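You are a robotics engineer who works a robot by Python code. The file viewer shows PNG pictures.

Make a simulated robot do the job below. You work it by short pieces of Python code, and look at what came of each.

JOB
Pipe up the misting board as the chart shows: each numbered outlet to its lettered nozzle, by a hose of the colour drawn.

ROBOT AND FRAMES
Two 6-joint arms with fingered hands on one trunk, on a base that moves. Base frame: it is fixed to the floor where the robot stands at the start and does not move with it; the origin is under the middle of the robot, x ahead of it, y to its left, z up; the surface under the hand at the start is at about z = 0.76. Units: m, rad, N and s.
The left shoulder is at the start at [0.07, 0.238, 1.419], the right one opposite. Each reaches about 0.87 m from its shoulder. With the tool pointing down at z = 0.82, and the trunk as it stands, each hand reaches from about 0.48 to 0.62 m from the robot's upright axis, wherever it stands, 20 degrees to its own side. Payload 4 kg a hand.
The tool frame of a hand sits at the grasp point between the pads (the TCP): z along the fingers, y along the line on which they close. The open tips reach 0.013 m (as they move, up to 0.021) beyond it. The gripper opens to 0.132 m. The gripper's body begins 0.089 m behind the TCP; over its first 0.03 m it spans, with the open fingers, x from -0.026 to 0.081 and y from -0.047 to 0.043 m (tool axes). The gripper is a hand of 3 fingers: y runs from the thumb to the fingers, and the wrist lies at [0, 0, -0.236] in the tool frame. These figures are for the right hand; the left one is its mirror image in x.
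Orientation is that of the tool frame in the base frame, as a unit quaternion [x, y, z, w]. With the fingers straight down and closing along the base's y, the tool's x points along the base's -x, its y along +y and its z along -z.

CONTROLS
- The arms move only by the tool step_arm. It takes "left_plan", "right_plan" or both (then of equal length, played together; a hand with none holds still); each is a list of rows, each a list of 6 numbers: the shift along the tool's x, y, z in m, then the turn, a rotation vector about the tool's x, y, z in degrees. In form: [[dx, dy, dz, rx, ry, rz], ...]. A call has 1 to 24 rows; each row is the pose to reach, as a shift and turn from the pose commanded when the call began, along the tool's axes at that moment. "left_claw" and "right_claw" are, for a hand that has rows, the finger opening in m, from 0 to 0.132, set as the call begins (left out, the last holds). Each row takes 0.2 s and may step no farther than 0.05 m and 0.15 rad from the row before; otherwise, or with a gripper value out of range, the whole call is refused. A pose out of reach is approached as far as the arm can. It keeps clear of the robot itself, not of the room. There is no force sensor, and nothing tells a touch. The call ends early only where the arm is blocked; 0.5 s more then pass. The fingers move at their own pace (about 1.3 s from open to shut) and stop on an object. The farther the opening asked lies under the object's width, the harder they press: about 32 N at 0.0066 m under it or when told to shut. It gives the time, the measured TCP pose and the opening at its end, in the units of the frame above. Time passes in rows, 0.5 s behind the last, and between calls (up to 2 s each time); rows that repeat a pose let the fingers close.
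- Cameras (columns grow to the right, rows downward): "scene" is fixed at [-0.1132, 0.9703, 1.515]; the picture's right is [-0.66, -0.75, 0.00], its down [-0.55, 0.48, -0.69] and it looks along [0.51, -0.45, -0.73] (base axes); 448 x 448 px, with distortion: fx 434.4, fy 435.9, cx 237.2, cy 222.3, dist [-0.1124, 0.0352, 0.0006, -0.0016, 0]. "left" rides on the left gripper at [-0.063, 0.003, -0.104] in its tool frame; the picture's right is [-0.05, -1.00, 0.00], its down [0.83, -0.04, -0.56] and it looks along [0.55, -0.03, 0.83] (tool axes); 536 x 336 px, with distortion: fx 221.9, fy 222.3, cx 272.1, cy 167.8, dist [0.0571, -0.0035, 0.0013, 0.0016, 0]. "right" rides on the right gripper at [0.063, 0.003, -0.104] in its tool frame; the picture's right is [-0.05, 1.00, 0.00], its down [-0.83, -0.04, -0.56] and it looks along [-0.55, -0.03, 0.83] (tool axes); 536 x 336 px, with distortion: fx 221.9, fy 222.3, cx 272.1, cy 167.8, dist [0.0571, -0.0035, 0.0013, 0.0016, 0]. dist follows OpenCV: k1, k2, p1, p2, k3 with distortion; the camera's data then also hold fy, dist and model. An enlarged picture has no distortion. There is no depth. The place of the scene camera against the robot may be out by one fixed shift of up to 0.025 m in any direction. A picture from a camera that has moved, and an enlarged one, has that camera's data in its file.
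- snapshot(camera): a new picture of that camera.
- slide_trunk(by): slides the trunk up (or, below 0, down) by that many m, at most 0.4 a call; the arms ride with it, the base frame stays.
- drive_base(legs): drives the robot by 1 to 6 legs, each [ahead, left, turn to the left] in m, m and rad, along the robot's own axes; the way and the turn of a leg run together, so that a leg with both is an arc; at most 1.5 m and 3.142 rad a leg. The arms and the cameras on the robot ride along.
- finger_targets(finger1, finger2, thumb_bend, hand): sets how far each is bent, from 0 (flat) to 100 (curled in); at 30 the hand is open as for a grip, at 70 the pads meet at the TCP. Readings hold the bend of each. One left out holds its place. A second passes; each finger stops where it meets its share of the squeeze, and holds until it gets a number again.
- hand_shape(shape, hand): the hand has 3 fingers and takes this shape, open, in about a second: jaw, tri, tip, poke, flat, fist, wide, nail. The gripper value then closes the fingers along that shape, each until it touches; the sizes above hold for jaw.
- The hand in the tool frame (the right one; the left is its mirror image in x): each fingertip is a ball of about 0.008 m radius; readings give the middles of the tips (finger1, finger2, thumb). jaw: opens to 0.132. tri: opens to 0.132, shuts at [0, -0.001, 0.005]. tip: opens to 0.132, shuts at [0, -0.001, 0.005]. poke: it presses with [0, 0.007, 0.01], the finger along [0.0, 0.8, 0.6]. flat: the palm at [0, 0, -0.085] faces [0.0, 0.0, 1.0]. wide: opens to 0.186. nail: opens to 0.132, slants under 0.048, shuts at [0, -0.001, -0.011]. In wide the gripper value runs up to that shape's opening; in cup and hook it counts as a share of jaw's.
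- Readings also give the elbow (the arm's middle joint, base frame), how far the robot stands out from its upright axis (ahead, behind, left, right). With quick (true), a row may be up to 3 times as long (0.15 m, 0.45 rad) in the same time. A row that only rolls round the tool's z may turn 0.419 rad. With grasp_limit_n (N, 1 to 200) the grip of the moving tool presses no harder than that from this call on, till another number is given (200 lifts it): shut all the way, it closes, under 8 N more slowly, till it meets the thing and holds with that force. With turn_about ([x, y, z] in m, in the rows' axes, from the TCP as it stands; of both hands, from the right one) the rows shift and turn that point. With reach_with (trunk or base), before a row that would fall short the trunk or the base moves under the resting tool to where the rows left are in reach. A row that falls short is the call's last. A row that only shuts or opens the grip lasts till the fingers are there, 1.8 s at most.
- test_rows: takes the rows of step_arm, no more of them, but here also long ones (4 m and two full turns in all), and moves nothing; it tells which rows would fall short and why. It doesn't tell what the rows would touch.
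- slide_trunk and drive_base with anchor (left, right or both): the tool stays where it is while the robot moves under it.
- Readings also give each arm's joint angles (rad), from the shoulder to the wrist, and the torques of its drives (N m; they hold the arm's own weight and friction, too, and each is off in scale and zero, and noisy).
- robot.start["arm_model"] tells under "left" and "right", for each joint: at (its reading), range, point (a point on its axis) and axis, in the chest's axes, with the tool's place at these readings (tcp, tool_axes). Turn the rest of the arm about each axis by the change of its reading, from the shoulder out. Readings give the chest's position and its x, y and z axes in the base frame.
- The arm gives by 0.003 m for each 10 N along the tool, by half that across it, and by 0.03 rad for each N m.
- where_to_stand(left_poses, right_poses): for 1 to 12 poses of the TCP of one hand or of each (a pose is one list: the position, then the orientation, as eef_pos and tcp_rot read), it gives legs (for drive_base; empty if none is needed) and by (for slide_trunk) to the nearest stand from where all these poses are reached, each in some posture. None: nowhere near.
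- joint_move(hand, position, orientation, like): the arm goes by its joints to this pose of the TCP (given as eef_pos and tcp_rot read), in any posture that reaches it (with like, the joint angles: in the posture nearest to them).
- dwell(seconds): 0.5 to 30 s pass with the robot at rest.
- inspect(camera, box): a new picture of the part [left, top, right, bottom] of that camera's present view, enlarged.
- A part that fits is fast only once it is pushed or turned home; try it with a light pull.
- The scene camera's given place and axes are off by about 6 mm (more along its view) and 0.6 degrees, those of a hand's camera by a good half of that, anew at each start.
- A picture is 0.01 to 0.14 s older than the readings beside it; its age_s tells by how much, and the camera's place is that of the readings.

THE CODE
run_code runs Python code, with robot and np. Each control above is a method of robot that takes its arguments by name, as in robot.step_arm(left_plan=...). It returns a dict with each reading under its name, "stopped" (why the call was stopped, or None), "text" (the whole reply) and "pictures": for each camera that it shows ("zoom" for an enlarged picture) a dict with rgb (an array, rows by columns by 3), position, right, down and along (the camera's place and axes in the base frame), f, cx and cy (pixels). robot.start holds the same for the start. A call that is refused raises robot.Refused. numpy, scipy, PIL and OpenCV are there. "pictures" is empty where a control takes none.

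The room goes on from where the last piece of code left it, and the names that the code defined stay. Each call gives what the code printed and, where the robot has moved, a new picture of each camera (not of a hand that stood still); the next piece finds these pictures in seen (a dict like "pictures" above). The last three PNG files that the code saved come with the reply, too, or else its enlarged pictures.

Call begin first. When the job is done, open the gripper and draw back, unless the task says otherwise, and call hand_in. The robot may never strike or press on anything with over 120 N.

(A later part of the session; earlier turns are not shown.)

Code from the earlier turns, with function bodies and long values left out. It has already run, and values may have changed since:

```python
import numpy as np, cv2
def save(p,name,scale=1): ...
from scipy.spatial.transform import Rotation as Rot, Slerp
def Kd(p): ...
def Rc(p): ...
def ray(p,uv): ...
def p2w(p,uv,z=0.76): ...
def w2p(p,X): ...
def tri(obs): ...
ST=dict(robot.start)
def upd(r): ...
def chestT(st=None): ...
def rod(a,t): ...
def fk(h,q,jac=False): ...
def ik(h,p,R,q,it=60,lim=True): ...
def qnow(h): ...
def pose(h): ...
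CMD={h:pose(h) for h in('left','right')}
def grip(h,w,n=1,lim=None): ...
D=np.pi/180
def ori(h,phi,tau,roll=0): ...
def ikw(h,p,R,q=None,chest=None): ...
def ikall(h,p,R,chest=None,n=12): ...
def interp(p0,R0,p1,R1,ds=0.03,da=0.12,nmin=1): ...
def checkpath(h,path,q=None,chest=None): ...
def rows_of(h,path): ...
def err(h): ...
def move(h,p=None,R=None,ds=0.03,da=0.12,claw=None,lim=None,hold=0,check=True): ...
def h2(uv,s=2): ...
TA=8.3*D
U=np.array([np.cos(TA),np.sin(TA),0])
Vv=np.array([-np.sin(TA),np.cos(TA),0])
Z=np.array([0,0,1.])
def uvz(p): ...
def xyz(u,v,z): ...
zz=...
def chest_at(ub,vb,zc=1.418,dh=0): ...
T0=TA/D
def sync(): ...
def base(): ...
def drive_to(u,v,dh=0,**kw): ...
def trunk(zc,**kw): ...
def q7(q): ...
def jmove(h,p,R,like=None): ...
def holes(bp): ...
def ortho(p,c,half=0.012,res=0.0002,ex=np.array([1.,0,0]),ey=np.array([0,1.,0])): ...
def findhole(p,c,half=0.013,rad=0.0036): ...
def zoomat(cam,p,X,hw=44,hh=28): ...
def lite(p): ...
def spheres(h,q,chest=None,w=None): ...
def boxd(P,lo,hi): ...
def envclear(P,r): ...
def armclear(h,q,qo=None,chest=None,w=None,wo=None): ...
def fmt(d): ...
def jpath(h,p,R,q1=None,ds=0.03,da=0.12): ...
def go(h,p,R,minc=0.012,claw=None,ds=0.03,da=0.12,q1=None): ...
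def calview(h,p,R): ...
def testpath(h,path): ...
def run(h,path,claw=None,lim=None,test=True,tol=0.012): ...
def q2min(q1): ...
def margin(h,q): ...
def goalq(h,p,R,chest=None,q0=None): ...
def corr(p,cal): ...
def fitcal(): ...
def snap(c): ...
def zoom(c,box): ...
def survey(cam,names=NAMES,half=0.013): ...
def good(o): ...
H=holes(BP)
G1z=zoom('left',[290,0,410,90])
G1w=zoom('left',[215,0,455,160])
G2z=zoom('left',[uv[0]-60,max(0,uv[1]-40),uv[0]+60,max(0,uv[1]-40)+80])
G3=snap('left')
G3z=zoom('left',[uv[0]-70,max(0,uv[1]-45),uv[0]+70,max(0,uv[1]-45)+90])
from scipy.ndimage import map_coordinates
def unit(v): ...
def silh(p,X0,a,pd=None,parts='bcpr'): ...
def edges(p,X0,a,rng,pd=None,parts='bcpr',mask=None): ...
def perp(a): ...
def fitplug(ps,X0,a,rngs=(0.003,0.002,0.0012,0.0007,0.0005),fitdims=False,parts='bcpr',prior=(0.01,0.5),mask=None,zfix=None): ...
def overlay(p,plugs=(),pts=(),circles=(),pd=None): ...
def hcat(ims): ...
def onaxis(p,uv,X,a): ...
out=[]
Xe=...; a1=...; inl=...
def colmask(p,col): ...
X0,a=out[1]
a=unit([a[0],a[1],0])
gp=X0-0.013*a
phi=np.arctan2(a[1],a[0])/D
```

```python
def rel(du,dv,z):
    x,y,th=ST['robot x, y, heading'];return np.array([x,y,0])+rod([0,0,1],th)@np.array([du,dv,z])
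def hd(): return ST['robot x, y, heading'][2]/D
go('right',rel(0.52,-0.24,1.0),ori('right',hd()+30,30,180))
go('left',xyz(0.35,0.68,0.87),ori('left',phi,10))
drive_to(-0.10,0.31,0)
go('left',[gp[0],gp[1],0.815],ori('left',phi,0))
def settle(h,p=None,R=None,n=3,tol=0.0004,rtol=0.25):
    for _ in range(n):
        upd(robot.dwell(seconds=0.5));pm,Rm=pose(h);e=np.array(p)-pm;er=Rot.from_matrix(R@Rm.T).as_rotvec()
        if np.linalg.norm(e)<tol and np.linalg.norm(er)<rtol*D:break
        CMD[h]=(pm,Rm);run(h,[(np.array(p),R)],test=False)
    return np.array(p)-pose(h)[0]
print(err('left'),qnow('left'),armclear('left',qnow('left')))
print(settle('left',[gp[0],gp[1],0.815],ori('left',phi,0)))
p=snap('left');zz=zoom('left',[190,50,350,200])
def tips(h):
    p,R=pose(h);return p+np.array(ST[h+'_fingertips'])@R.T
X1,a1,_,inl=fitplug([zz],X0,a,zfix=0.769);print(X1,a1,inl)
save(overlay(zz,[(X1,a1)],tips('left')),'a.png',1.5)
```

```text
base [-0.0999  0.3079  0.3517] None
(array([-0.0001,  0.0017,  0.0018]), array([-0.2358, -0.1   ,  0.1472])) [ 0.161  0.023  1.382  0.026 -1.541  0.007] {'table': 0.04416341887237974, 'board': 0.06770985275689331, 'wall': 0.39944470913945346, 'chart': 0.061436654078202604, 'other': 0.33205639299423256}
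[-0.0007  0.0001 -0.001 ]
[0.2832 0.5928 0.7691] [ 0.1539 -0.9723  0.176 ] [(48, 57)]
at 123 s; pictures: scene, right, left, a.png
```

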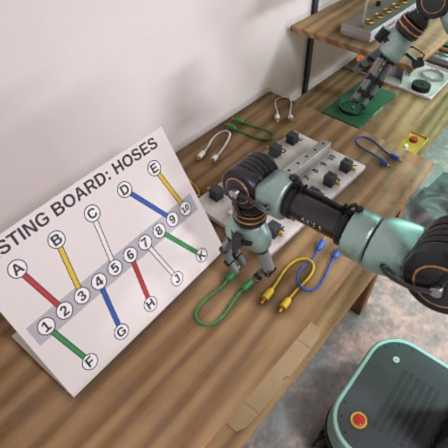

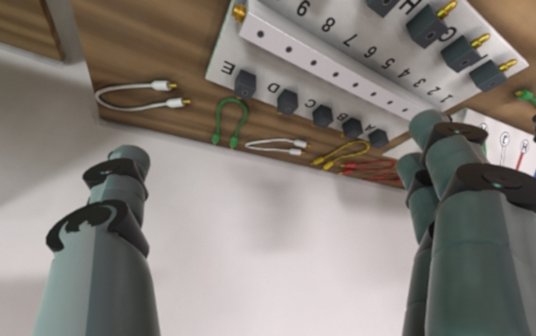

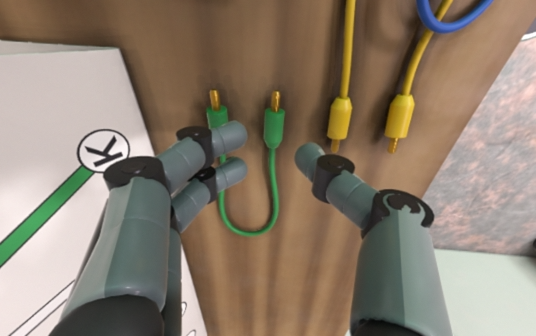

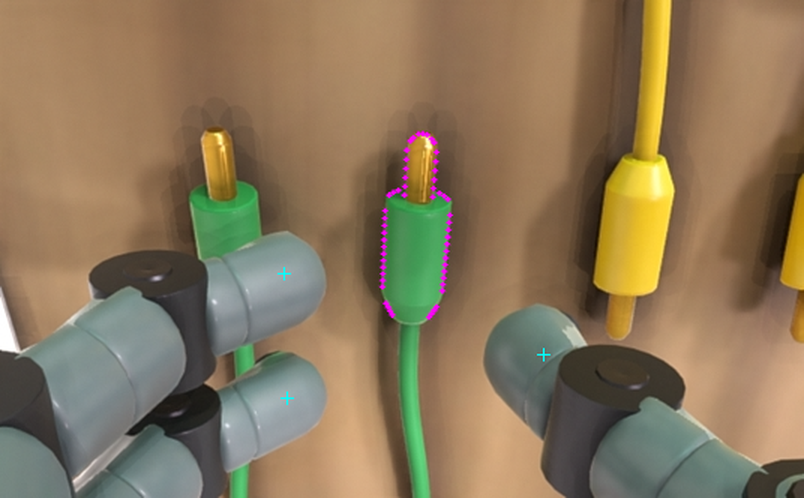

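```python
def intool(h,p,uv,xplane):
    P,R=pose(h);o,v=ray(p,uv);o=R.T@(o-P);v=R.T@v;return o+v*(xplane-o[0])/v[0]
print(ST['left_fingertips'])
for nm,uv,xp in [('f1 distal cap',(150,272),-0.012-0.0095),('thumb cap',(622,371),-0.0095),('f2 cap',(172,403),0.012-0.0095)]:
    print(nm,intool('left',zz,h2(uv,1.5),xp),intool('left',zz,h2(uv,1.5),xp-0.002))
for nm,uv,xp in [('f1 mid cap',(135,166),-0.012-0.012),('thumb mid',(402,204),-0.012)]:
    print(nm,intool('left',p,uv,xp))
print(intool('left',zz,h2((89,277),1.5),-0.0215),intool('left',zz,h2((209,270),1.5),-0.0215))
```

```text
[[-0.0127, 0.0212, 0.0054], [0.0124, 0.0217, 0.0059], [-0.0003, -0.0237, 0.0045]]
f1 distal cap [-0.0215  0.0359 -0.0148] [-0.0235  0.0344 -0.019 ]
thumb cap [-0.0095 -0.0311 -0.0146] [-0.0115 -0.03   -0.0179]
f2 cap [ 0.0025  0.0368 -0.0114] [ 0.0005  0.0358 -0.0142]
f1 mid cap [-0.024   0.0446 -0.0471]
thumb mid [-0.012  -0.0474 -0.0456]
[-0.0215  0.0432 -0.0173] [-0.0215  0.0283 -0.0132]
at 123 s; pictures: none, as the robot has not moved
```

```python
Rg=ori('left',phi,0);gp=np.array([0.2834,0.5918,0])-0.013*a
move('left',[gp[0],gp[1],0.783],Rg,ds=0.01)
print(settle('left',[gp[0],gp[1],0.783],Rg))
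z0=None
for zc in np.arange(0.781,0.7725,-0.001):
    move('left',[gp[0],gp[1],zc],Rg,hold=1)
    e=err('left')[0]
    print(round(zc,4),e*1000,ST['left_joint torques'][:4:3],np.array(ST['left_fingertips'])[:,1:].ravel()*1000)
zz=zoom('left',[190,80,350,230]);save(zz,'a.png',1.5)
```

```text
[-0.0003  0.0019  0.0019]
0.781 [-0.9445 -0.7365 -2.    ] [5.8, 4.84] [ 21.2   5.4  21.7   5.9 -23.7   4.5]
0.78 [ 0.5555 -1.3365 -1.8   ] [6.18, 5.09] [ 21.2   5.4  21.7   5.9 -23.7   4.5]
0.779 [ 0.8555 -2.3365 -1.1   ] [5.87, 4.69] [ 21.2   5.4  21.7   5.9 -23.7   4.5]
0.778 [ 1.6555 -0.7365 -1.2   ] [6.45, 4.98] [ 21.2   5.4  21.7   5.9 -23.7   4.5]
0.777 [ 1.8555 -1.4365 -1.5   ] [6.6, 4.7] [ 21.2   5.4  21.7   5.9 -23.7   4.5]
0.776 [ 0.2555 -1.7365 -1.4   ] [6.04, 4.69] [ 21.2   5.4  21.7   5.9 -23.7   4.5]
0.775 [ 0.4555 -1.6365 -0.6   ] [6.2, 4.22] [ 20.7   4.7  21.7   5.9 -23.7   4.5]
0.774 [ 0.5555 -1.5365  0.2   ] [5.83, 3.86] [ 22.2   4.7  22.5   5.2 -23.7   4.5]
0.773 [ 0.6555 -1.4365  1.1   ] [5.21, 3.52] [ 22.2   4.7  22.5   5.2 -23.7   4.5]
at 133 s; pictures: scene, left, a.png
```

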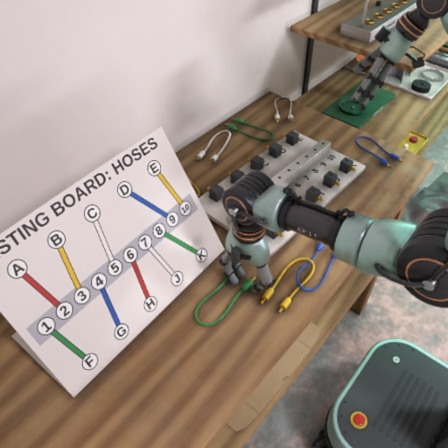

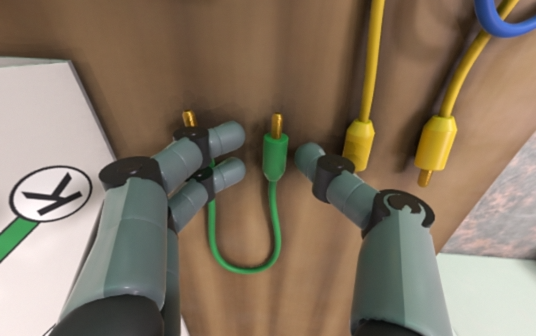

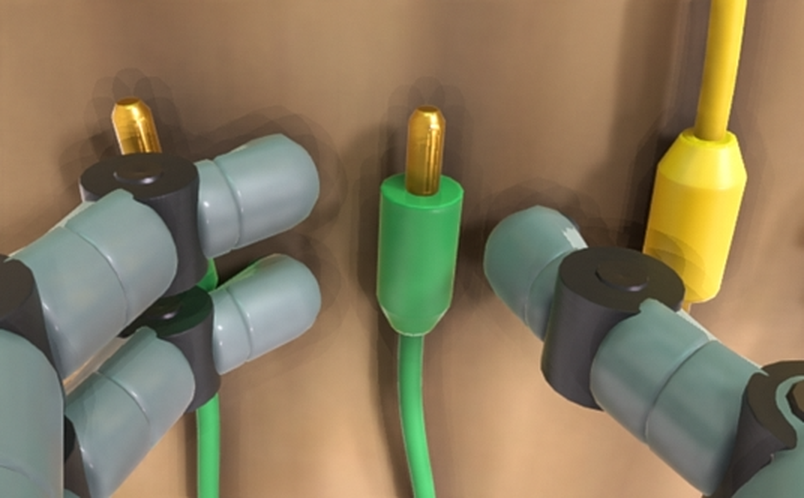

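```python
TZ=0.761
X1,a1,_,inl=fitplug([zz],[0.2834,0.5918,0.768],a,zfix=0.768)
P,R=pose('left');print(R.T@(X1-0.013*a1-P),R.T@a1,inl)
e=X1-0.013*a1-P;e[2]=0;e-=R[:,1]*(-0.001)
move('left',CMD['left'][0]+e+[0,0,0.0028],hold=1)
P,R=pose('left');print(R.T@(X1-0.013*a1-P),P)
r=grip('left',0.0,n=3,lim=15);print(r['left_width'],r['left_fingertips'])
z1=zoom('left',[200,80,340,200])
move('left',CMD['left'][0]+[0,0,0.03],ds=0.008);print(ST['left_width'],ST['left_fingertips'])
z2=zoom('left',[200,80,340,200]);save(hcat([z1['rgb'],z2['rgb']]),'a.png',1.3)
```

```text
[ 0.0015 -0.0018  0.0071] [-0.9962 -0.0011 -0.0875] [(56, 56)]
[-0.0009 -0.0012  0.0079] [0.281  0.6055 0.7749]
0.009 [[-0.0116, 0.0119, 0.0044], [0.0118, 0.0112, 0.0048], [0.0, -0.0119, 0.0039]]
0.0089 [[-0.0116, 0.0119, 0.0044], [0.0118, 0.0112, 0.0048], [0.0, -0.0119, 0.0039]]
at 136 s; pictures: scene, left, a.png
```

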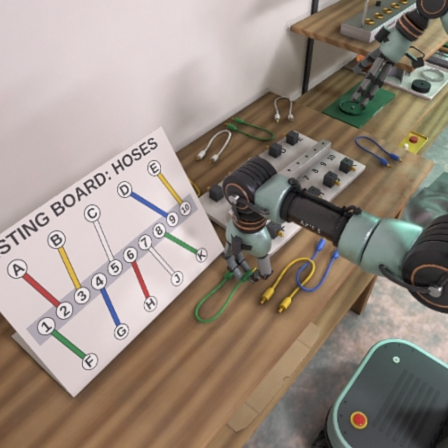

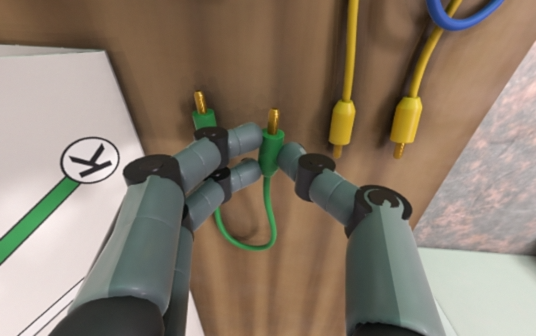

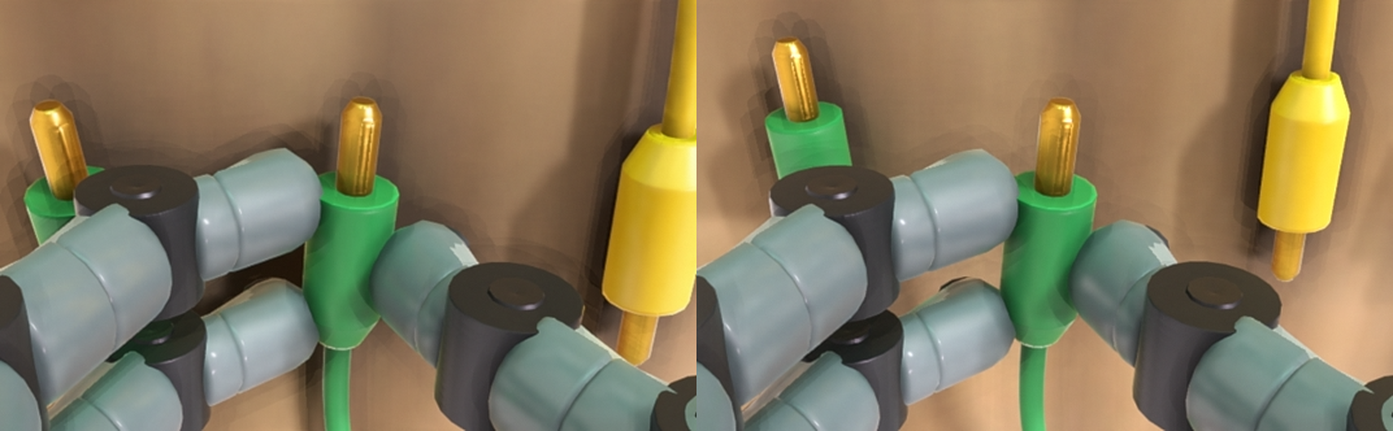

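```python
def view(cam,X,hw=60):
    p=snap(cam);return zoomat(cam,p,np.array(X),hw,int(hw*0.63))
go('left',xyz(0.35,0.56,0.90),ori('left',T0-85,25),ds=0.02)
s1=view('scene',xyz(0.36,0.58,0.84),90)
go('left',xyz(0.36,0.44,1.12),ori('left',T0-70,75),ds=0.02,da=0.1)
print(qnow('left'),ST['left_width'])
robot.dwell(seconds=1)
s2=view('scene',xyz(0.36,0.44,0.98),110)
save(hcat([s1['rgb'],s2['rgb']]),'a.png',1.3)
```

```text
[-0.094  0.496  1.99   1.653 -1.145  0.435] 0.0082
at 143 s; pictures: scene, left, a.png
```

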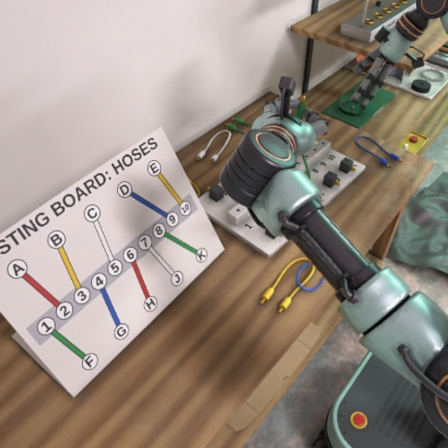

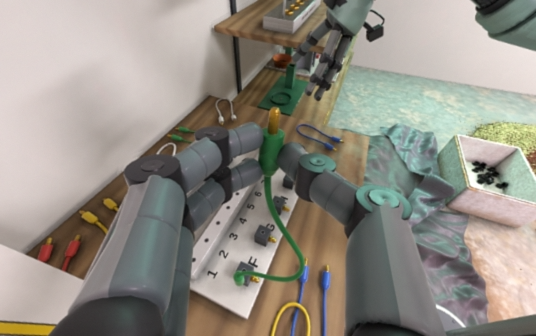

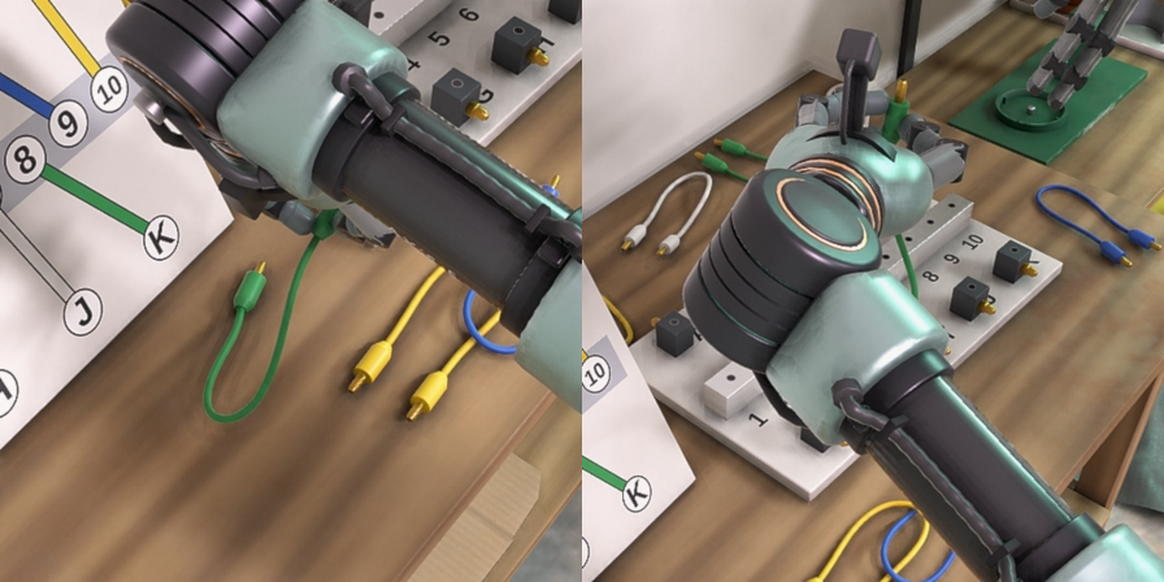

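```python
for ph,ta in[(75,50),(60,50),(90,50)]:
    print(ikall('right',xyz(0.36,0.22,0.95),ori('right',T0+ph,ta,180)))
go('right',xyz(0.33,0.20,0.95),ori('right',T0+60,50,180))
robot.dwell(seconds=0.5)
Rv=snap('right');save(Rv,'a.png',2);Lv=snap('left')
```

```text
[array([-0.0081,  0.0947,  1.7337, -2.2142,  1.4592,  0.3013])]
[array([-0.1432,  0.0391,  1.875 , -2.3492,  1.2815,  0.4881]), array([-0.1437,  0.039 ,  1.8759,  0.7921, -1.2817, -2.6533])]
[array([ 0.1389,  0.0982,  1.5619, -2.169 ,  1.6519,  0.1029])]
at 146 s; pictures: scene, right, a.png
```

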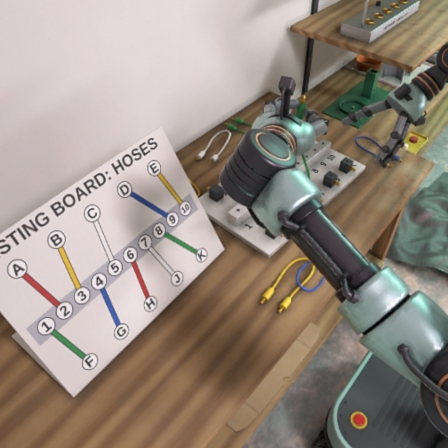

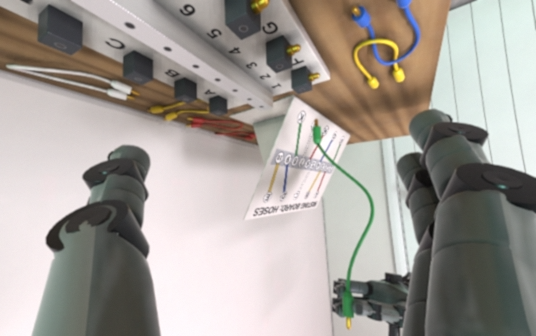

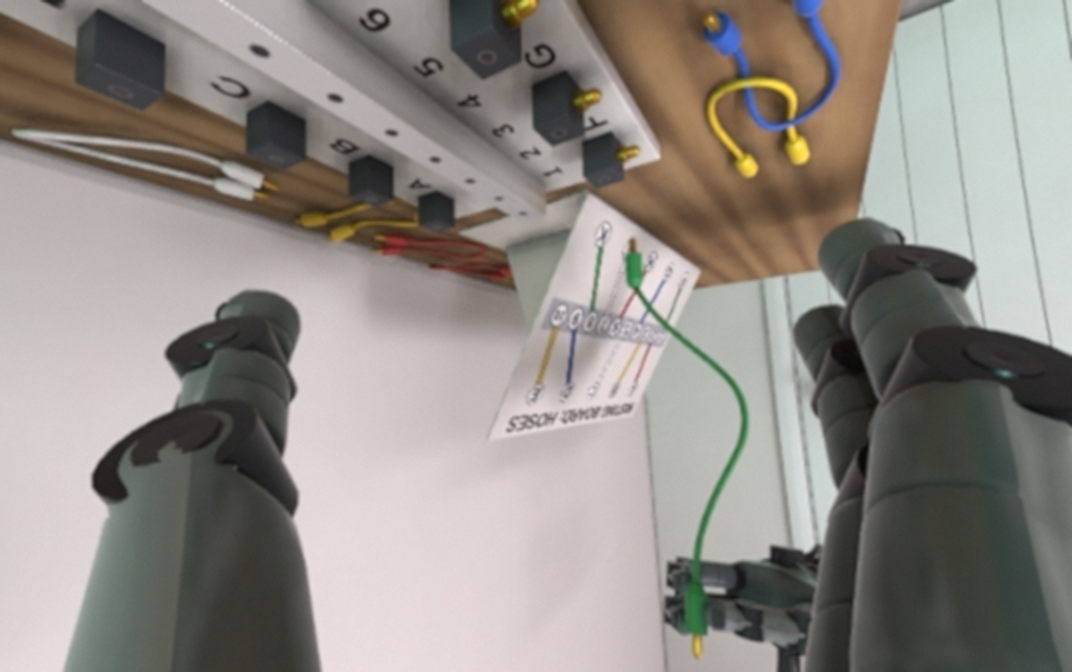

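```python
Xc,e=tri([(Rv,h2((634,270))),(Lv,(239,277))]);print(uvz(Xc),e)
def zooms(X,cams=('right','left','scene'),hw=44):
    out=[]
    for cm in cams:
        zz=zoomat(cm,snap(cm),X,37 if cm=='scene' else hw,int(hw*0.63))
        if zz is not None: out.append(zz)
    return out
zs=zooms(Xc)
X1,a1,_,inl=fitplug(zs[:1],Xc+[0,0,-0.013],[0,0,-1]);print(uvz(X1),uvz(a1),inl)
ims=[overlay(p,[(X1,a1)]) for p in zs]
robot.dwell(seconds=1.3)
zs2=zooms(Xc,('right',));X2,a2,_,inl=fitplug(zs2[:1],X1,a1);print(uvz(X2),uvz(a2),inl)
save(hcat(ims),'a.png')
print('apex',uvz(tri([(Rv,h2((745,420))),(Lv,(303,270))])[0]))
```

```text
[0.3945 0.4458 0.8749] [0.00018996938376486403, 0.0001899693837648768]
[0.4    0.4609 0.8575] [ 0.0424  0.1235 -0.9914] [(49, 57)]
[0.4    0.4611 0.8575] [ 0.0419  0.1223 -0.9916] [(49, 57)]
apex [0.3214 0.4461 0.9944]
at 147 s; pictures: scene, a.png
```

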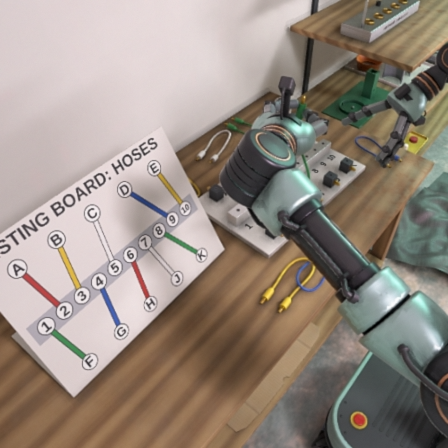

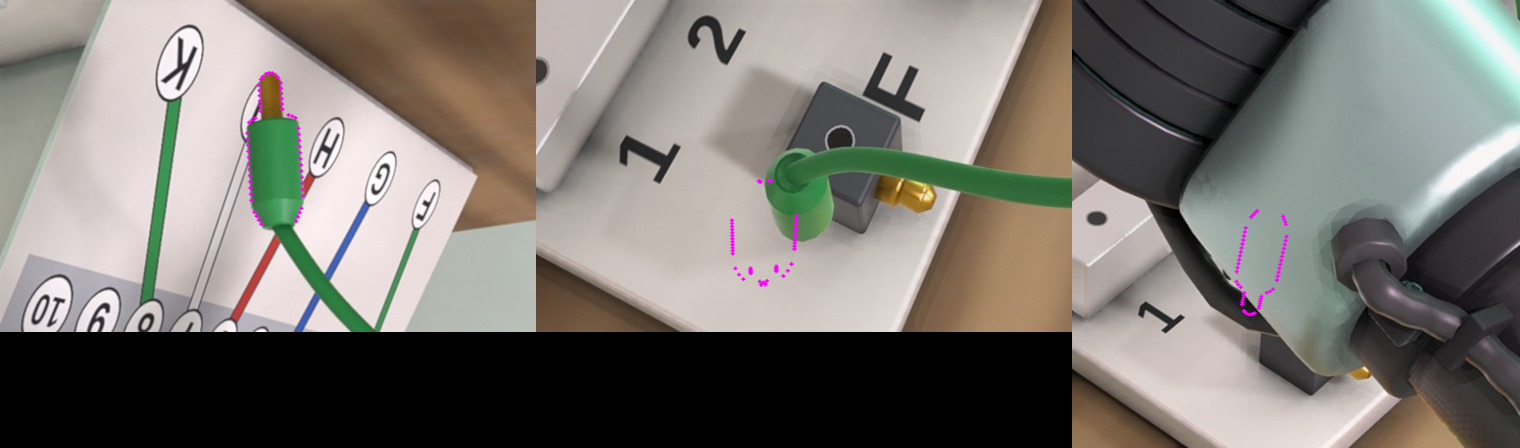

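```python
def Rx_(a):
    c,s=np.cos(a),np.sin(a);o=np.ones_like(c);z=0*o;return np.stack([np.stack([o,z,z],-1),np.stack([z,c,-s],-1),np.stack([z,s,c],-1)],-2)
def Ry_(a):
    c,s=np.cos(a),np.sin(a);o=np.ones_like(c);z=0*o;return np.stack([np.stack([c,z,s],-1),np.stack([z,o,z],-1),np.stack([-s,z,c],-1)],-2)
def Rz_(a):
    c,s=np.cos(a),np.sin(a);o=np.ones_like(c);z=0*o;return np.stack([np.stack([c,-s,z],-1),np.stack([s,c,z],-1),np.stack([z,z,o],-1)],-2)
R00=np.array([[0,1.,0],[1,0,0],[0,0,-1]])
def wrap(a): return (a+np.pi)%(2*np.pi)-np.pi
def aik(h,p,R,B,flip=False):
    # B: (N,4) u,v,heading offset deg,chest z
    B=np.atleast_2d(B);s=1 if h=='left' else -1
    A=Rz_(TA+B[:,2]*D);c=B[:,0:1]*U+B[:,1:2]*Vv+B[:,3:4]*Z
    w=np.einsum('nji,nj->ni',A,np.array(p)-0.236*R[:,2]-c)-np.array([0.0703,s*0.238,0.0])
    e=np.array([0.0308,-0.3204]);f=np.array([-0.0297,-0.3155]);le,lf=np.linalg.norm(e),np.linalg.norm(f)
    cs=((w**2).sum(1)-le*le-lf*lf)/(2*le*lf);ok=np.abs(cs)<1;off=np.arctan2(e[0],-e[1])-np.arctan2(f[0],-f[1])
    q4=np.arccos(np.clip(cs,-1,1))+off
    mx=e[0]+f[0]*np.cos(q4)-f[1]*np.sin(q4);mz=e[1]+f[0]*np.sin(q4)+f[1]*np.cos(q4)
    sa=-w[:,1]/mz;ok&=np.abs(sa)<1;al=np.arcsin(np.clip(sa,-1,1))
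    q1=wrap(np.arctan2(w[:,0],-w[:,2])-np.arctan2(mx,-mz*np.cos(al)))
    F=A@Ry_(-q1)@Rx_(al)@Ry_(-q4);M=np.swapaxes(F,1,2)@(R@R00.T)
    b=np.arccos(np.clip(M[:,2,2],-1,1));a5=np.arctan2(M[:,1,2],M[:,0,2]);a7=np.arctan2(M[:,2,1],-M[:,2,0])
    if flip: b=-b;a5=wrap(a5+np.pi);a7=wrap(a7+np.pi)
    q=np.stack([q1,s*al,q4,s*a5,-b,s*a7],1)
    m=np.stack([3*(q[:,1]-np.interp(q1,[0.3,0.5,0.7,0.9,1.15],[-0.13,-0.21,-0.27,-0.32,-0.38])),1.45-q[:,1],(q4-0.42)*0.8,2.45-q4,q1+0.9,2.86-np.abs(q[:,3]),2.0-np.abs(q[:,4]),np.abs(q[:,4])-0.2,3.0-np.abs(q[:,5])],1).min(1)
    return q,np.where(ok,m,-9)
def Bnow(): return np.array([*base(),ST['chest position'][2]])
for h in('left','right'): print(aik(h,*pose(h),Bnow()),aik(h,*pose(h),Bnow(),True),qnow(h))
def ufront(B):
    k=np.abs(np.cos(B[:,2]*D))+np.abs(np.sin(B[:,2]*D));return B[:,0]+0.235*k-0.06*(k-1)
def isflip(h): return qnow(h)[4]>0
def stand(reqs,us=np.arange(-0.32,0.001,0.02),vs=None,hs=(0,),zs=np.arange(1.15,1.491,0.03),near=None,wd=0.3,cap=0.3,top=1):
    vs=np.arange(-0.1,1.0,0.02) if vs is None else vs
    B=np.array(np.meshgrid(us,vs,hs,zs,indexing='ij')).reshape(4,-1).T;B=B[ufront(B)<=0.226];m=np.full(len(B),9.)
    for rq in reqs:
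        h,p,R=rq[:3];fl=rq[3] if len(rq)>3 else False
        m=np.minimum(m,aik(h,p,R,B,fl)[1])
    near=Bnow() if near is None else near
    sc=np.minimum(m,cap)-wd*np.linalg.norm((B-near)*[1,1,0.005,0.5],axis=1)
    i=np.argsort(-sc)[:top];return (B[i[0]],m[i[0]]) if top==1 else (B[i],m[i])
def gripR(h,a,phi,theta):
    f=np.array([np.cos(phi*D),np.sin(phi*D),0]);f=unit(f-(f@a)*a);z=np.cos(theta*D)*a+np.sin(theta*D)*f;c=np.sin(theta*D)*a-np.cos(theta*D)*f
    x=c if h=='right' else -c;return np.stack([x,np.cross(z,x),z],1)
X1,a1,_,inl=fitplug(zs[:2],Xc+[0,0,-0.013],a1);print(uvz(X1),uvz(a1),inl)
DN=np.array([0,0,-1.])
for ph in(60,75,90):
  for fl in(False,True):
    print(ph,fl,stand([('left',*pose('left')),('right',X1-0.02*a1,gripR('right',DN,T0+ph,35),fl)],wd=0.05),
      stand([('right',H['1']+[0,0,.02],gripR('right',DN,T0+ph,35),fl),('right',H['A']+[0,0,.02],gripR('right',DN,T0+ph,35),fl),('right',H['F']+[0,0,.02],gripR('right',DN,T0+ph,35),fl)],wd=0.05))
```

```text
(array([[-0.0882,  0.4954,  1.9743,  1.6604, -1.1491,  0.4224]]), array([0.4757])) (array([[-0.0882,  0.4954,  1.9743, -1.4812,  1.1491, -2.7192]]), array([0.2808])) [-0.089  0.49   1.986  1.649 -1.148  0.435]
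(array([[-0.2579,  0.1254,  1.9722,  0.8638, -1.24  , -2.6376]]), array([0.3624])) (array([[-0.2579,  0.1254,  1.9722, -2.2778,  1.24  ,  0.504 ]]), array([0.4778])) [-0.255  0.136  1.974  0.873 -1.241 -2.634]
[0.3958 0.4493 0.861 ] [ 0.0797  0.2248 -0.9711] [(39, 54), (16, 30)]
60 False (array([-0.3 ,  0.46,  0.  ,  1.3 ]), np.float64(0.3004433674948201)) (array([-0.1 ,  0.54,  0.  ,  1.27]), np.float64(0.30805279156028886))
60 True (array([-0.32,  0.5 ,  0.  ,  1.3 ]), np.float64(0.17694178309299646)) (array([-0.08,  0.58,  0.  ,  1.33]), np.float64(0.3069735941426656))
75 False (array([-0.26,  0.46,  0.  ,  1.18]), np.float64(0.3012032060767111)) (array([-0.02,  0.58,  0.  ,  1.21]), np.float64(0.2221878249475817))
75 True (array([-0.32,  0.52,  0.  ,  1.15]), np.float64(0.25866413527341003)) (array([-0.06,  0.54,  0.  ,  1.3 ]), np.float64(0.30290370988348725))
90 False (array([-0.24,  0.42,  0.  ,  1.15]), np.float64(0.1918178118103686)) (array([-0.02,  0.56,  0.  ,  1.18]), np.float64(0.016217271765045504))
90 True (array([-0.28,  0.48,  0.  ,  1.15]), np.float64(0.2678119942743591)) (array([-0.02,  0.6 ,  0.  ,  1.3 ]), np.float64(0.30563943993608733))
at 147 s; pictures: none, as the robot has not moved
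```

```python
pR,RR=xyz(0.36,0.12,1.02),ori('right',T0+70,45,180)
go('right',pR,RR)
qf=aik('right',pR,RR,Bnow(),True)[0][0];print(qf)
jmove('right',pR,RR,qf)
pL,RL=xyz(0.33,0.41,1.16),ori('left',T0-75,75)
Xp=xyz(0.365,0.42,0.92)
B,m=stand([('left',pL,RL),('right',Xp,gripR('right',a1,T0+75,35),True),('right',Xp-0.06*Vv,gripR('right',a1,T0+75,35),True)],wd=0.1);print(B,m)
```

```text
[-0.0261  0.485   1.9385 -1.9697  1.4354  0.5886]
jmove None (array([-0.    , -0.0001, -0.0003]), array([ 0.0427,  0.0336, -0.053 ])) [-0.03   0.496  1.943 -1.958  1.429  0.59 ]
[-0.26  0.42  0.    1.39] 0.31304023949923765
at 158 s; pictures: scene, right
```

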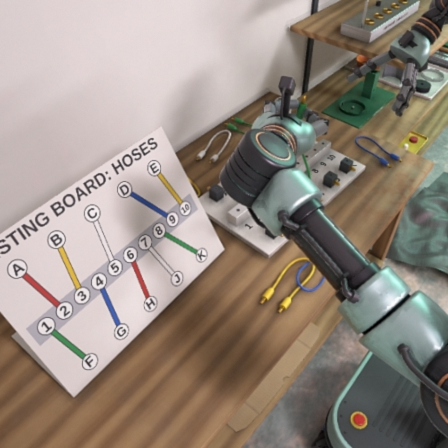

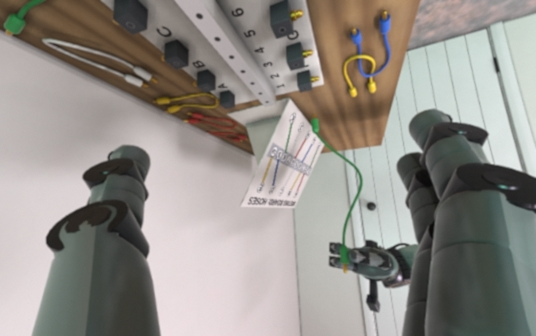

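```python
go('left',xyz(0.40,0.42,1.16),RL,ds=0.02)
drive_to(-0.26,0.42,0)
go('left',pL,RL,ds=0.015)
grip('right',0.04)
go('right',Xp-0.075*Vv+[0,0,0.01],gripR('right',DN,T0+75,35))
robot.dwell(seconds=2)
Rv=snap('right');Lv=snap('left');print(armclear('right',qnow('right')),qnow('right'),qnow('left'))
```

```text
base [-0.2583  0.4199 -0.2786] None
{'table': 0.1524346017094398, 'board': 0.11240968218823183, 'wall': 0.411045701576201, 'chart': 0.20996216422212732, 'other': 0.11803481703605745} [ 0.574 -0.059  1.007 -2.595  1.41   0.244] [ 0.41  -0.084  1.578  1.14  -1.443  0.471]
at 173 s; pictures: scene, right, left
```

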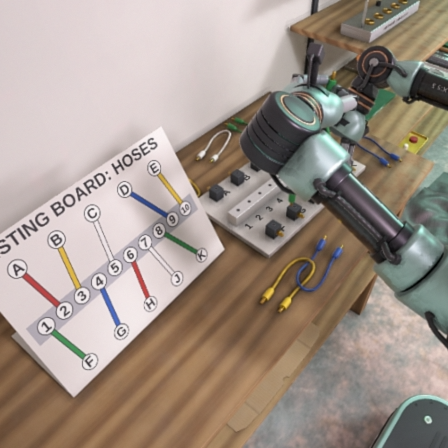

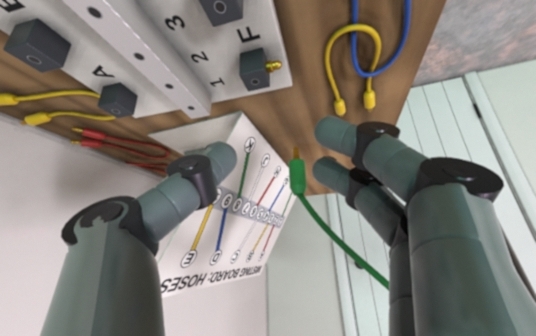

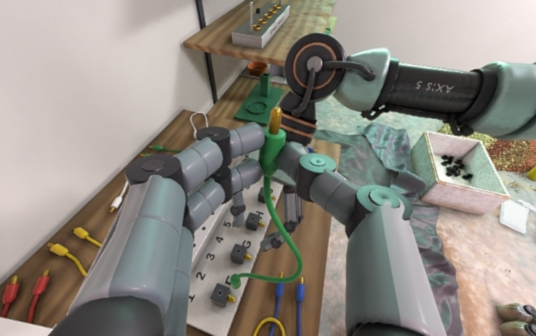

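```python
Xc,e=tri([(Rv,(297,177)),(Lv,(237,283))]);print(uvz(Xc),e)
zs=zooms(Xc);X1,a1,_,inl=fitplug(zs,Xc+a1*0.013,a1);print(uvz(X1),uvz(a1),inl)
im0=hcat([overlay(p,[(X1,a1)]) for p in zs])
TH=35
def grippose(h,X0,a,phi,th=None,s=0.017):
    R=gripR(h,a,phi,TH if th is None else th);return X0-s*a-0.0047*R[:,2]+0.000*R[:,1],R
pg,Rg=grippose('right',X1,a1,T0+78)
f=unit(Rg[:,2]-(Rg[:,2]@a1)*a1)
go('right',pg-0.035*f,Rg)
move('right',pg,Rg,ds=0.008,hold=2);print(err('right'),armclear('right',qnow('right')))
zs=zooms(X1-0.008*a1,hw=60);X2,a2,_,inl=fitplug(zs,X1,a1);print(uvz(X2),uvz(a2),inl)
def inhand(h,X,a):
    P,R=pose(h);return R.T@(X-P),R.T@a
print(inhand('right',X2-0.017*a2,a2))
save(im0,'a.png');save(hcat([overlay(p,[(X2,a2)]) for p in zs]),'b.png')
```

```text
[0.3656 0.4196 0.9153] [0.001652294727174919, 0.0016522947271747715]
[0.3669 0.4195 0.9009] [ 0.0105  0.0757 -0.9971] [(41, 42), (14, 38), (9, 24)]
(array([-0.0006,  0.0008, -0.0007]), array([ 0.0629,  0.2782, -0.131 ])) {'table': 0.14351657259089312, 'board': 0.1035153382794203, 'wall': 0.40865431248042505, 'chart': 0.15555864992907906, 'other': 0.07115958645622711}
[0.3673 0.4175 0.9036] [-0.0025 -0.0415 -0.9991] [(34, 41), (29, 43), (22, 45)]
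(array([-0.0017, -0.0012,  0.0016]), array([ 0.666 , -0.0167,  0.7458]))
at 175 s; pictures: scene, right, a.png, b.png
```

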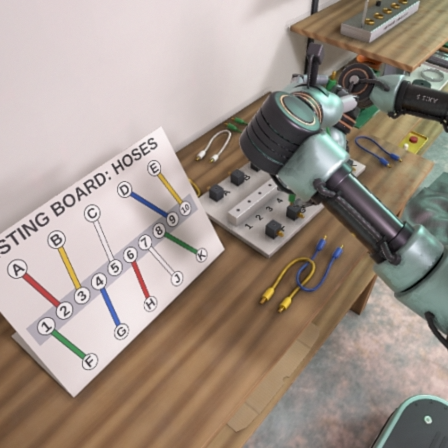

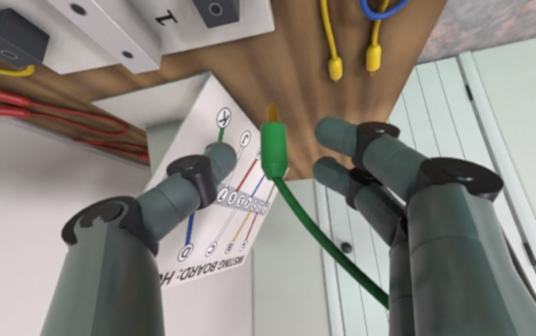

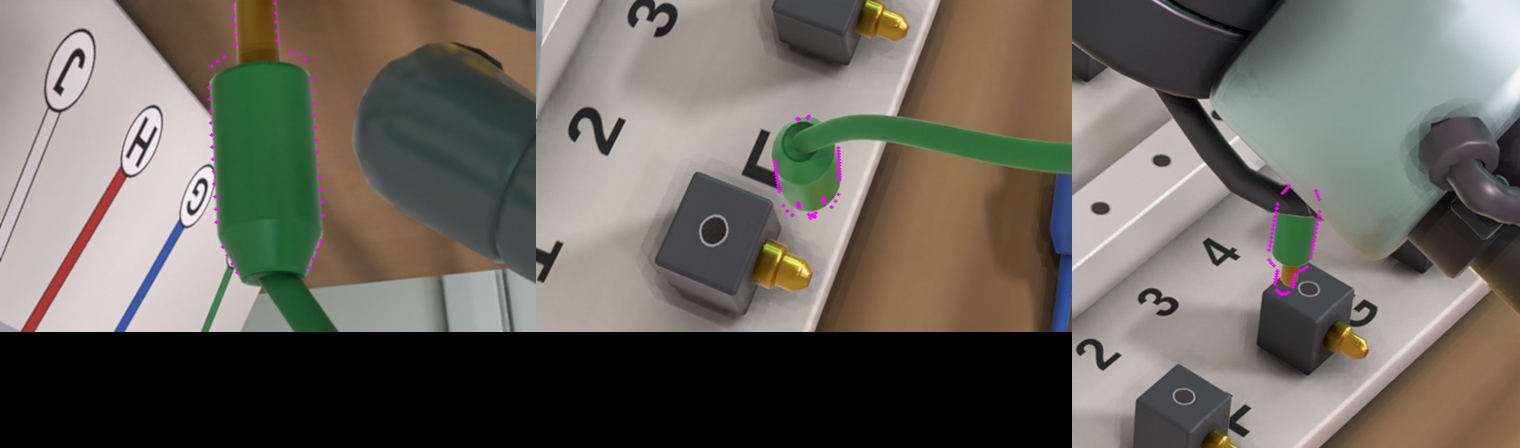

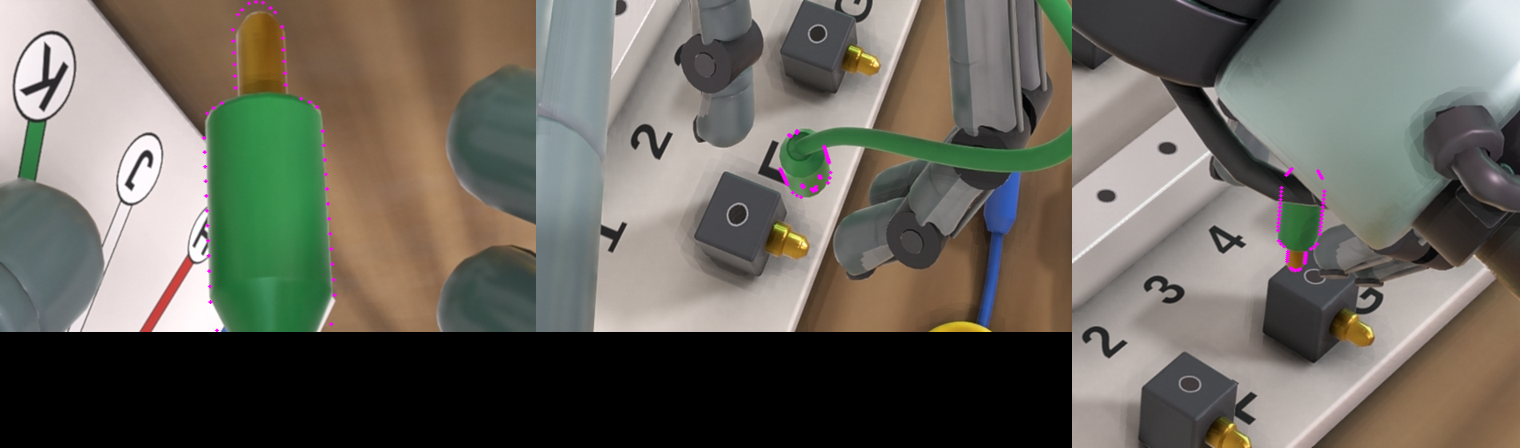

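```python
move('right',CMD['right'][0]+[0.0008,-0.0005,0.003],hold=1)
r=grip('right',0.0,n=3,lim=12);print(r['right_width'],r['right_fingertips'],r['left_width'])
robot.dwell(seconds=0.5)
zR=zoom('right',[200,85,350,195]);zs=[zR]+zooms(X2-0.008*a2,('left','scene'))
X3,a3,_,inl=fitplug(zs[:2],X2,a2);print(inhand('right',X3-0.017*a3,a3),inl)
save(hcat([overlay(p,[(X3,a3)],tips('right')) for p in zs]),'b.png')
```

```text
0.003 [[0.0124, 0.012, 0.0052], [-0.0118, 0.0076, 0.0051], [0.0009, -0.0096, 0.0035]] 0.009
(array([0.0013, 0.003 , 0.0024]), array([ 0.7255, -0.2017,  0.658 ])) [(16, 28), (7, 18)]
at 178 s; pictures: scene, right, b.png
```

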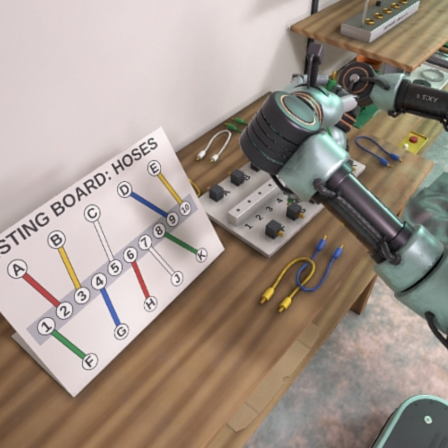

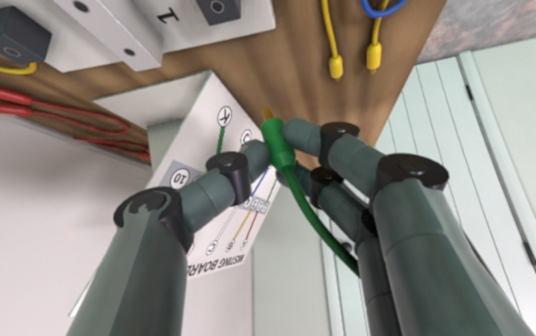

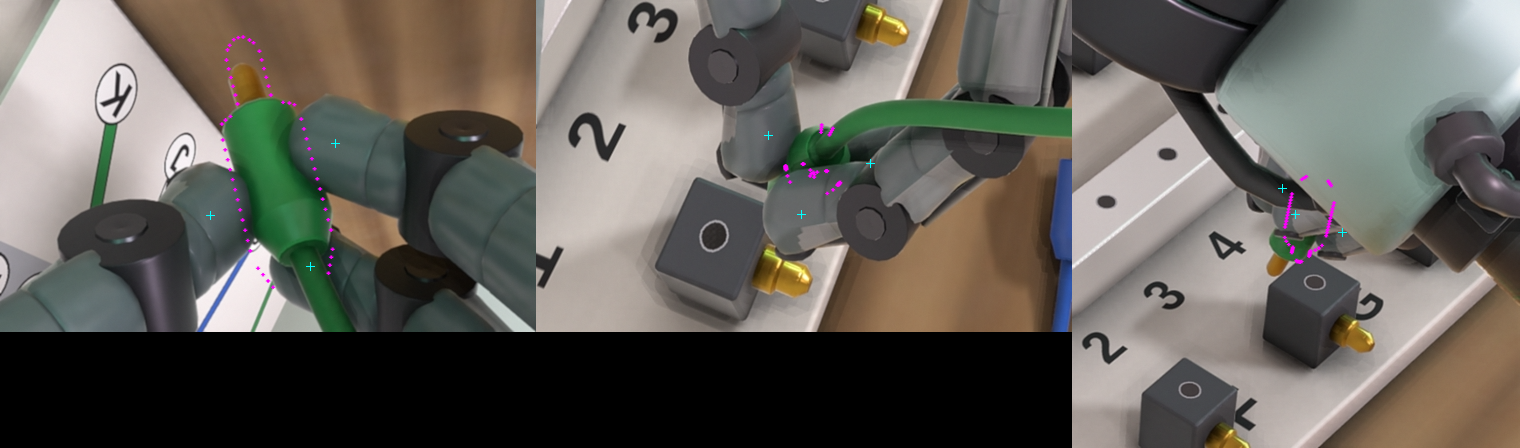

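```python
Xe,e1=tri([(zs[0],(304,250)),(zs[1],(289,143))]);Xt,e2=tri([(zs[0],(241,72)),(zs[2],(200,270))]);a=unit(Xt-Xe);print(e1,e2,np.linalg.norm(Xt-Xe))
print(inhand('right',Xe+0.013*a,a))
X3,a3,_,inl=fitplug(zs[:1],Xe+0.03*a,a,rngs=(0.0015,0.001,0.0006));print(inhand('right',X3-0.017*a3,a3),inl)
save(hcat([overlay(p,[(X3,a3)],tips('right')) for p in zs]),'b.png')
```

```text
[0.0008598779893012558, 0.000859877989301202] [0.0005501154587045444, 0.0005501154587045666] 0.04107948704141342
(array([0.0038, 0.0023, 0.0065]), array([ 0.4388, -0.2319,  0.8682]))
(array([0.0011, 0.0032, 0.0093]), array([ 0.4218, -0.235 ,  0.8757])) [(38, 47)]
at 178 s; pictures: b.png
```

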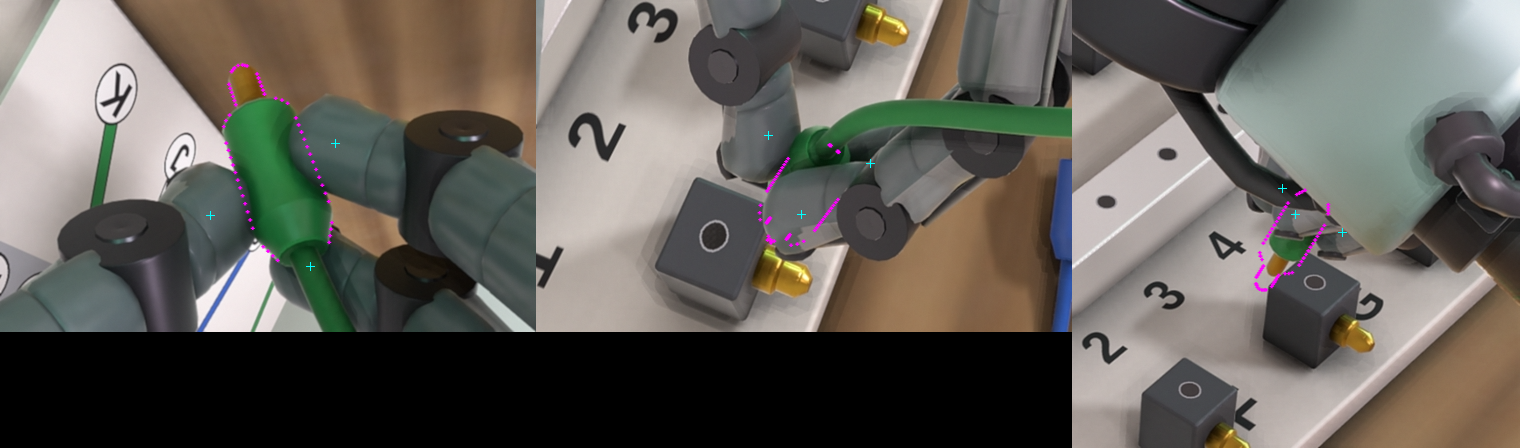

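```python
def rotto(a,b):
    ax=np.cross(a,b);s=np.linalg.norm(ax);return np.eye(3) if s<1e-9 else rod(ax/s,np.arctan2(s,a@b))
HELD={}
HELD['right']=inhand('right',Xe+0.029*a3,a3)
def held(h):
    P,R=pose(h);return P+R@HELD[h][0],R@HELD[h][1]
def posefor(h,X0,phi,a=DN):
    # hand pose that puts the held plug's face at X0, axis a; camera at the side opposite to azimuth phi
    Xh,ah=HELD[h];sx=1 if h=='right' else -1
    c=np.array([sx*0.063,0,-0.104]);f=-unit(c-(c@ah)*ah);A=np.stack([ah,f,np.cross(ah,f)],1)
    g=np.array([np.cos(phi*D),np.sin(phi*D),0]);g=unit(g-(g@a)*a);R=np.stack([a,g,np.cross(a,g)],1)@A.T
    return X0-R@Xh,R
for ph in(60,70,80,90):
    p,R=posefor('right',xyz(0.355,0.40,0.92),T0+ph);print(ph,aik('right',p,R,Bnow(),True),uvz(R[:,2]))
for rl in(-90,-60,60,90):
    R=ori('left',T0-75,75,rl);print(rl,uvz(-R[:,0]),aik('left',xyz(0.42,0.44,1.05),R,Bnow()))
```

```text
60 (array([[ 0.6236, -0.2083,  0.9785, -2.8327,  1.449 ,  0.8211]]), array([0.0273])) [ 0.1061  0.4711 -0.8757]
70 (array([[ 0.7183, -0.1911,  0.8215, -2.7865,  1.469 ,  0.6488]]), array([0.0735])) [ 0.0227  0.4823 -0.8757]
80 (array([[ 0.8441, -0.1807,  0.5998, -2.7548,  1.4591,  0.4664]]), array([0.1052])) [-0.0614  0.4789 -0.8757]
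90 (array([[ 1.0633, -0.1777,  0.1897, -2.7197,  1.3588,  0.2496]]), array([-9.])) [-0.1436  0.461  -0.8757]
-90 [0.9659 0.2588 0.    ] (array([[ 0.7473,  0.0093,  0.6717,  1.3479, -1.2829,  1.4868]]), array([0.2013]))
-60 [0.87   0.0991 0.483 ] (array([[ 0.7473,  0.0093,  0.6717,  1.3479, -1.2829,  0.9632]]), array([0.2013]))
60 [-0.803  -0.3491  0.483 ] (array([[ 0.7473,  0.0093,  0.6717,  1.3479, -1.2829, -1.1312]]), array([0.2013]))
90 [-0.9659 -0.2588  0.    ] (array([[ 0.7473,  0.0093,  0.6717,  1.3479, -1.2829, -1.6548]]), array([0.2013]))
at 178 s; pictures: none, as the robot has not moved
```

```python
go('left',xyz(0.40,0.46,1.10),ori('left',T0-75,75,-70),ds=0.015,da=0.1)
p,R=posefor('right',xyz(0.335,0.36,0.94),T0+75)
go('right',p,R,ds=0.01,da=0.06)
print(qnow('right'),ST['right_width'],ST['right_fingertips'],armclear('right',qnow('right')))
go('left',xyz(0.42,0.44,1.03),ori('left',T0-80,70,-110),ds=0.015,da=0.1)
print(armclear('right',qnow('right')))
```

```text
[ 0.634 -0.12   1.054 -2.735  1.665  0.583] 0.0 [[0.0113, 0.013, 0.0065], [-0.0126, 0.0015, 0.0033], [-0.0006, -0.0074, 0.0045]] {'table': 0.18888205101212008, 'board': 0.14906276271518448, 'wall': 0.42448065924374684, 'chart': 0.23868336709407179, 'other': 0.11276754320700505}
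Traceback (most recent call last):
  File "code48", line 6, in <module>
    go('left',xyz(0.42,0.44,1.03),ori('left',T0-80,70,-110),ds=0.015,da=0.1)
    ~~^^^^^^^^^^^^^^^^^^^^^^^^^^^^^^^^^^^^^^^^^^^^^^^^^^^^^^^^^^^^^^^^^^^^^^
  File "code20", line 47, in go
    path,qs=jpath(h,np.array(p,float),R,q1,ds,da);cl=[armclear(h,q) for q in qs[1:]]
            ~~~~~^^^^^^^^^^^^^^^^^^^^^^^^^^^^^^^^
  File "code20", line 38, in jpath
    q0=qnow(h);q1=goalq(h,p,R) if q1 is None else q1;c,A=chestT()
                  ~~~~~^^^^^^^
  File "code24", line 12, in goalq
    if not s:raise RuntimeError('no IK')
             ^^^^^^^^^^^^^^^^^^^^^^^^^^^
RuntimeError: no IK
at 185 s; pictures: scene, right, left
```

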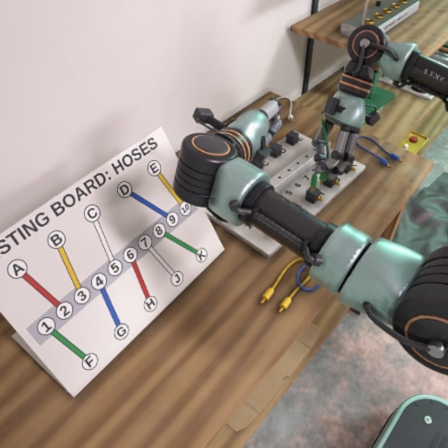

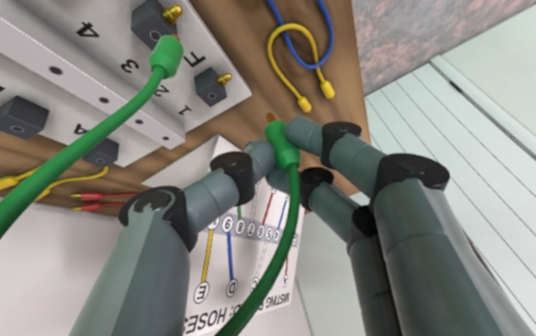

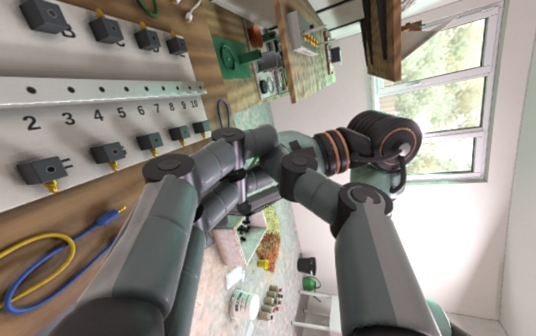

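```python
r=upd(robot.dwell(seconds=0.5));print(r['left_width'],r['left_fingertips'],r['right_width'],r['right_fingertips'],r['right_bend'])
grip('left',0.09)
Lv=snap('left');zs=[zoom('right',[200,85,350,195]),zoomat('left',Lv,pose('right')[0]+[0,0,0.0],90,56),zoomat('scene',snap('scene'),pose('right')[0],55)]
save(hcat([z['rgb'] for z in zs]),'a.png')
```

```text
0.0001 [[-0.0114, 0.0031, 0.0043], [0.0123, 0.0035, 0.0038], [-0.0001, -0.0017, 0.0021]] 0.0 [[0.0113, 0.013, 0.0065], [-0.0126, 0.0015, 0.0033], [-0.0006, -0.0074, 0.0045]] [66.0, 73.0, 70.0]
at 188 s; pictures: scene, left, a.png
```

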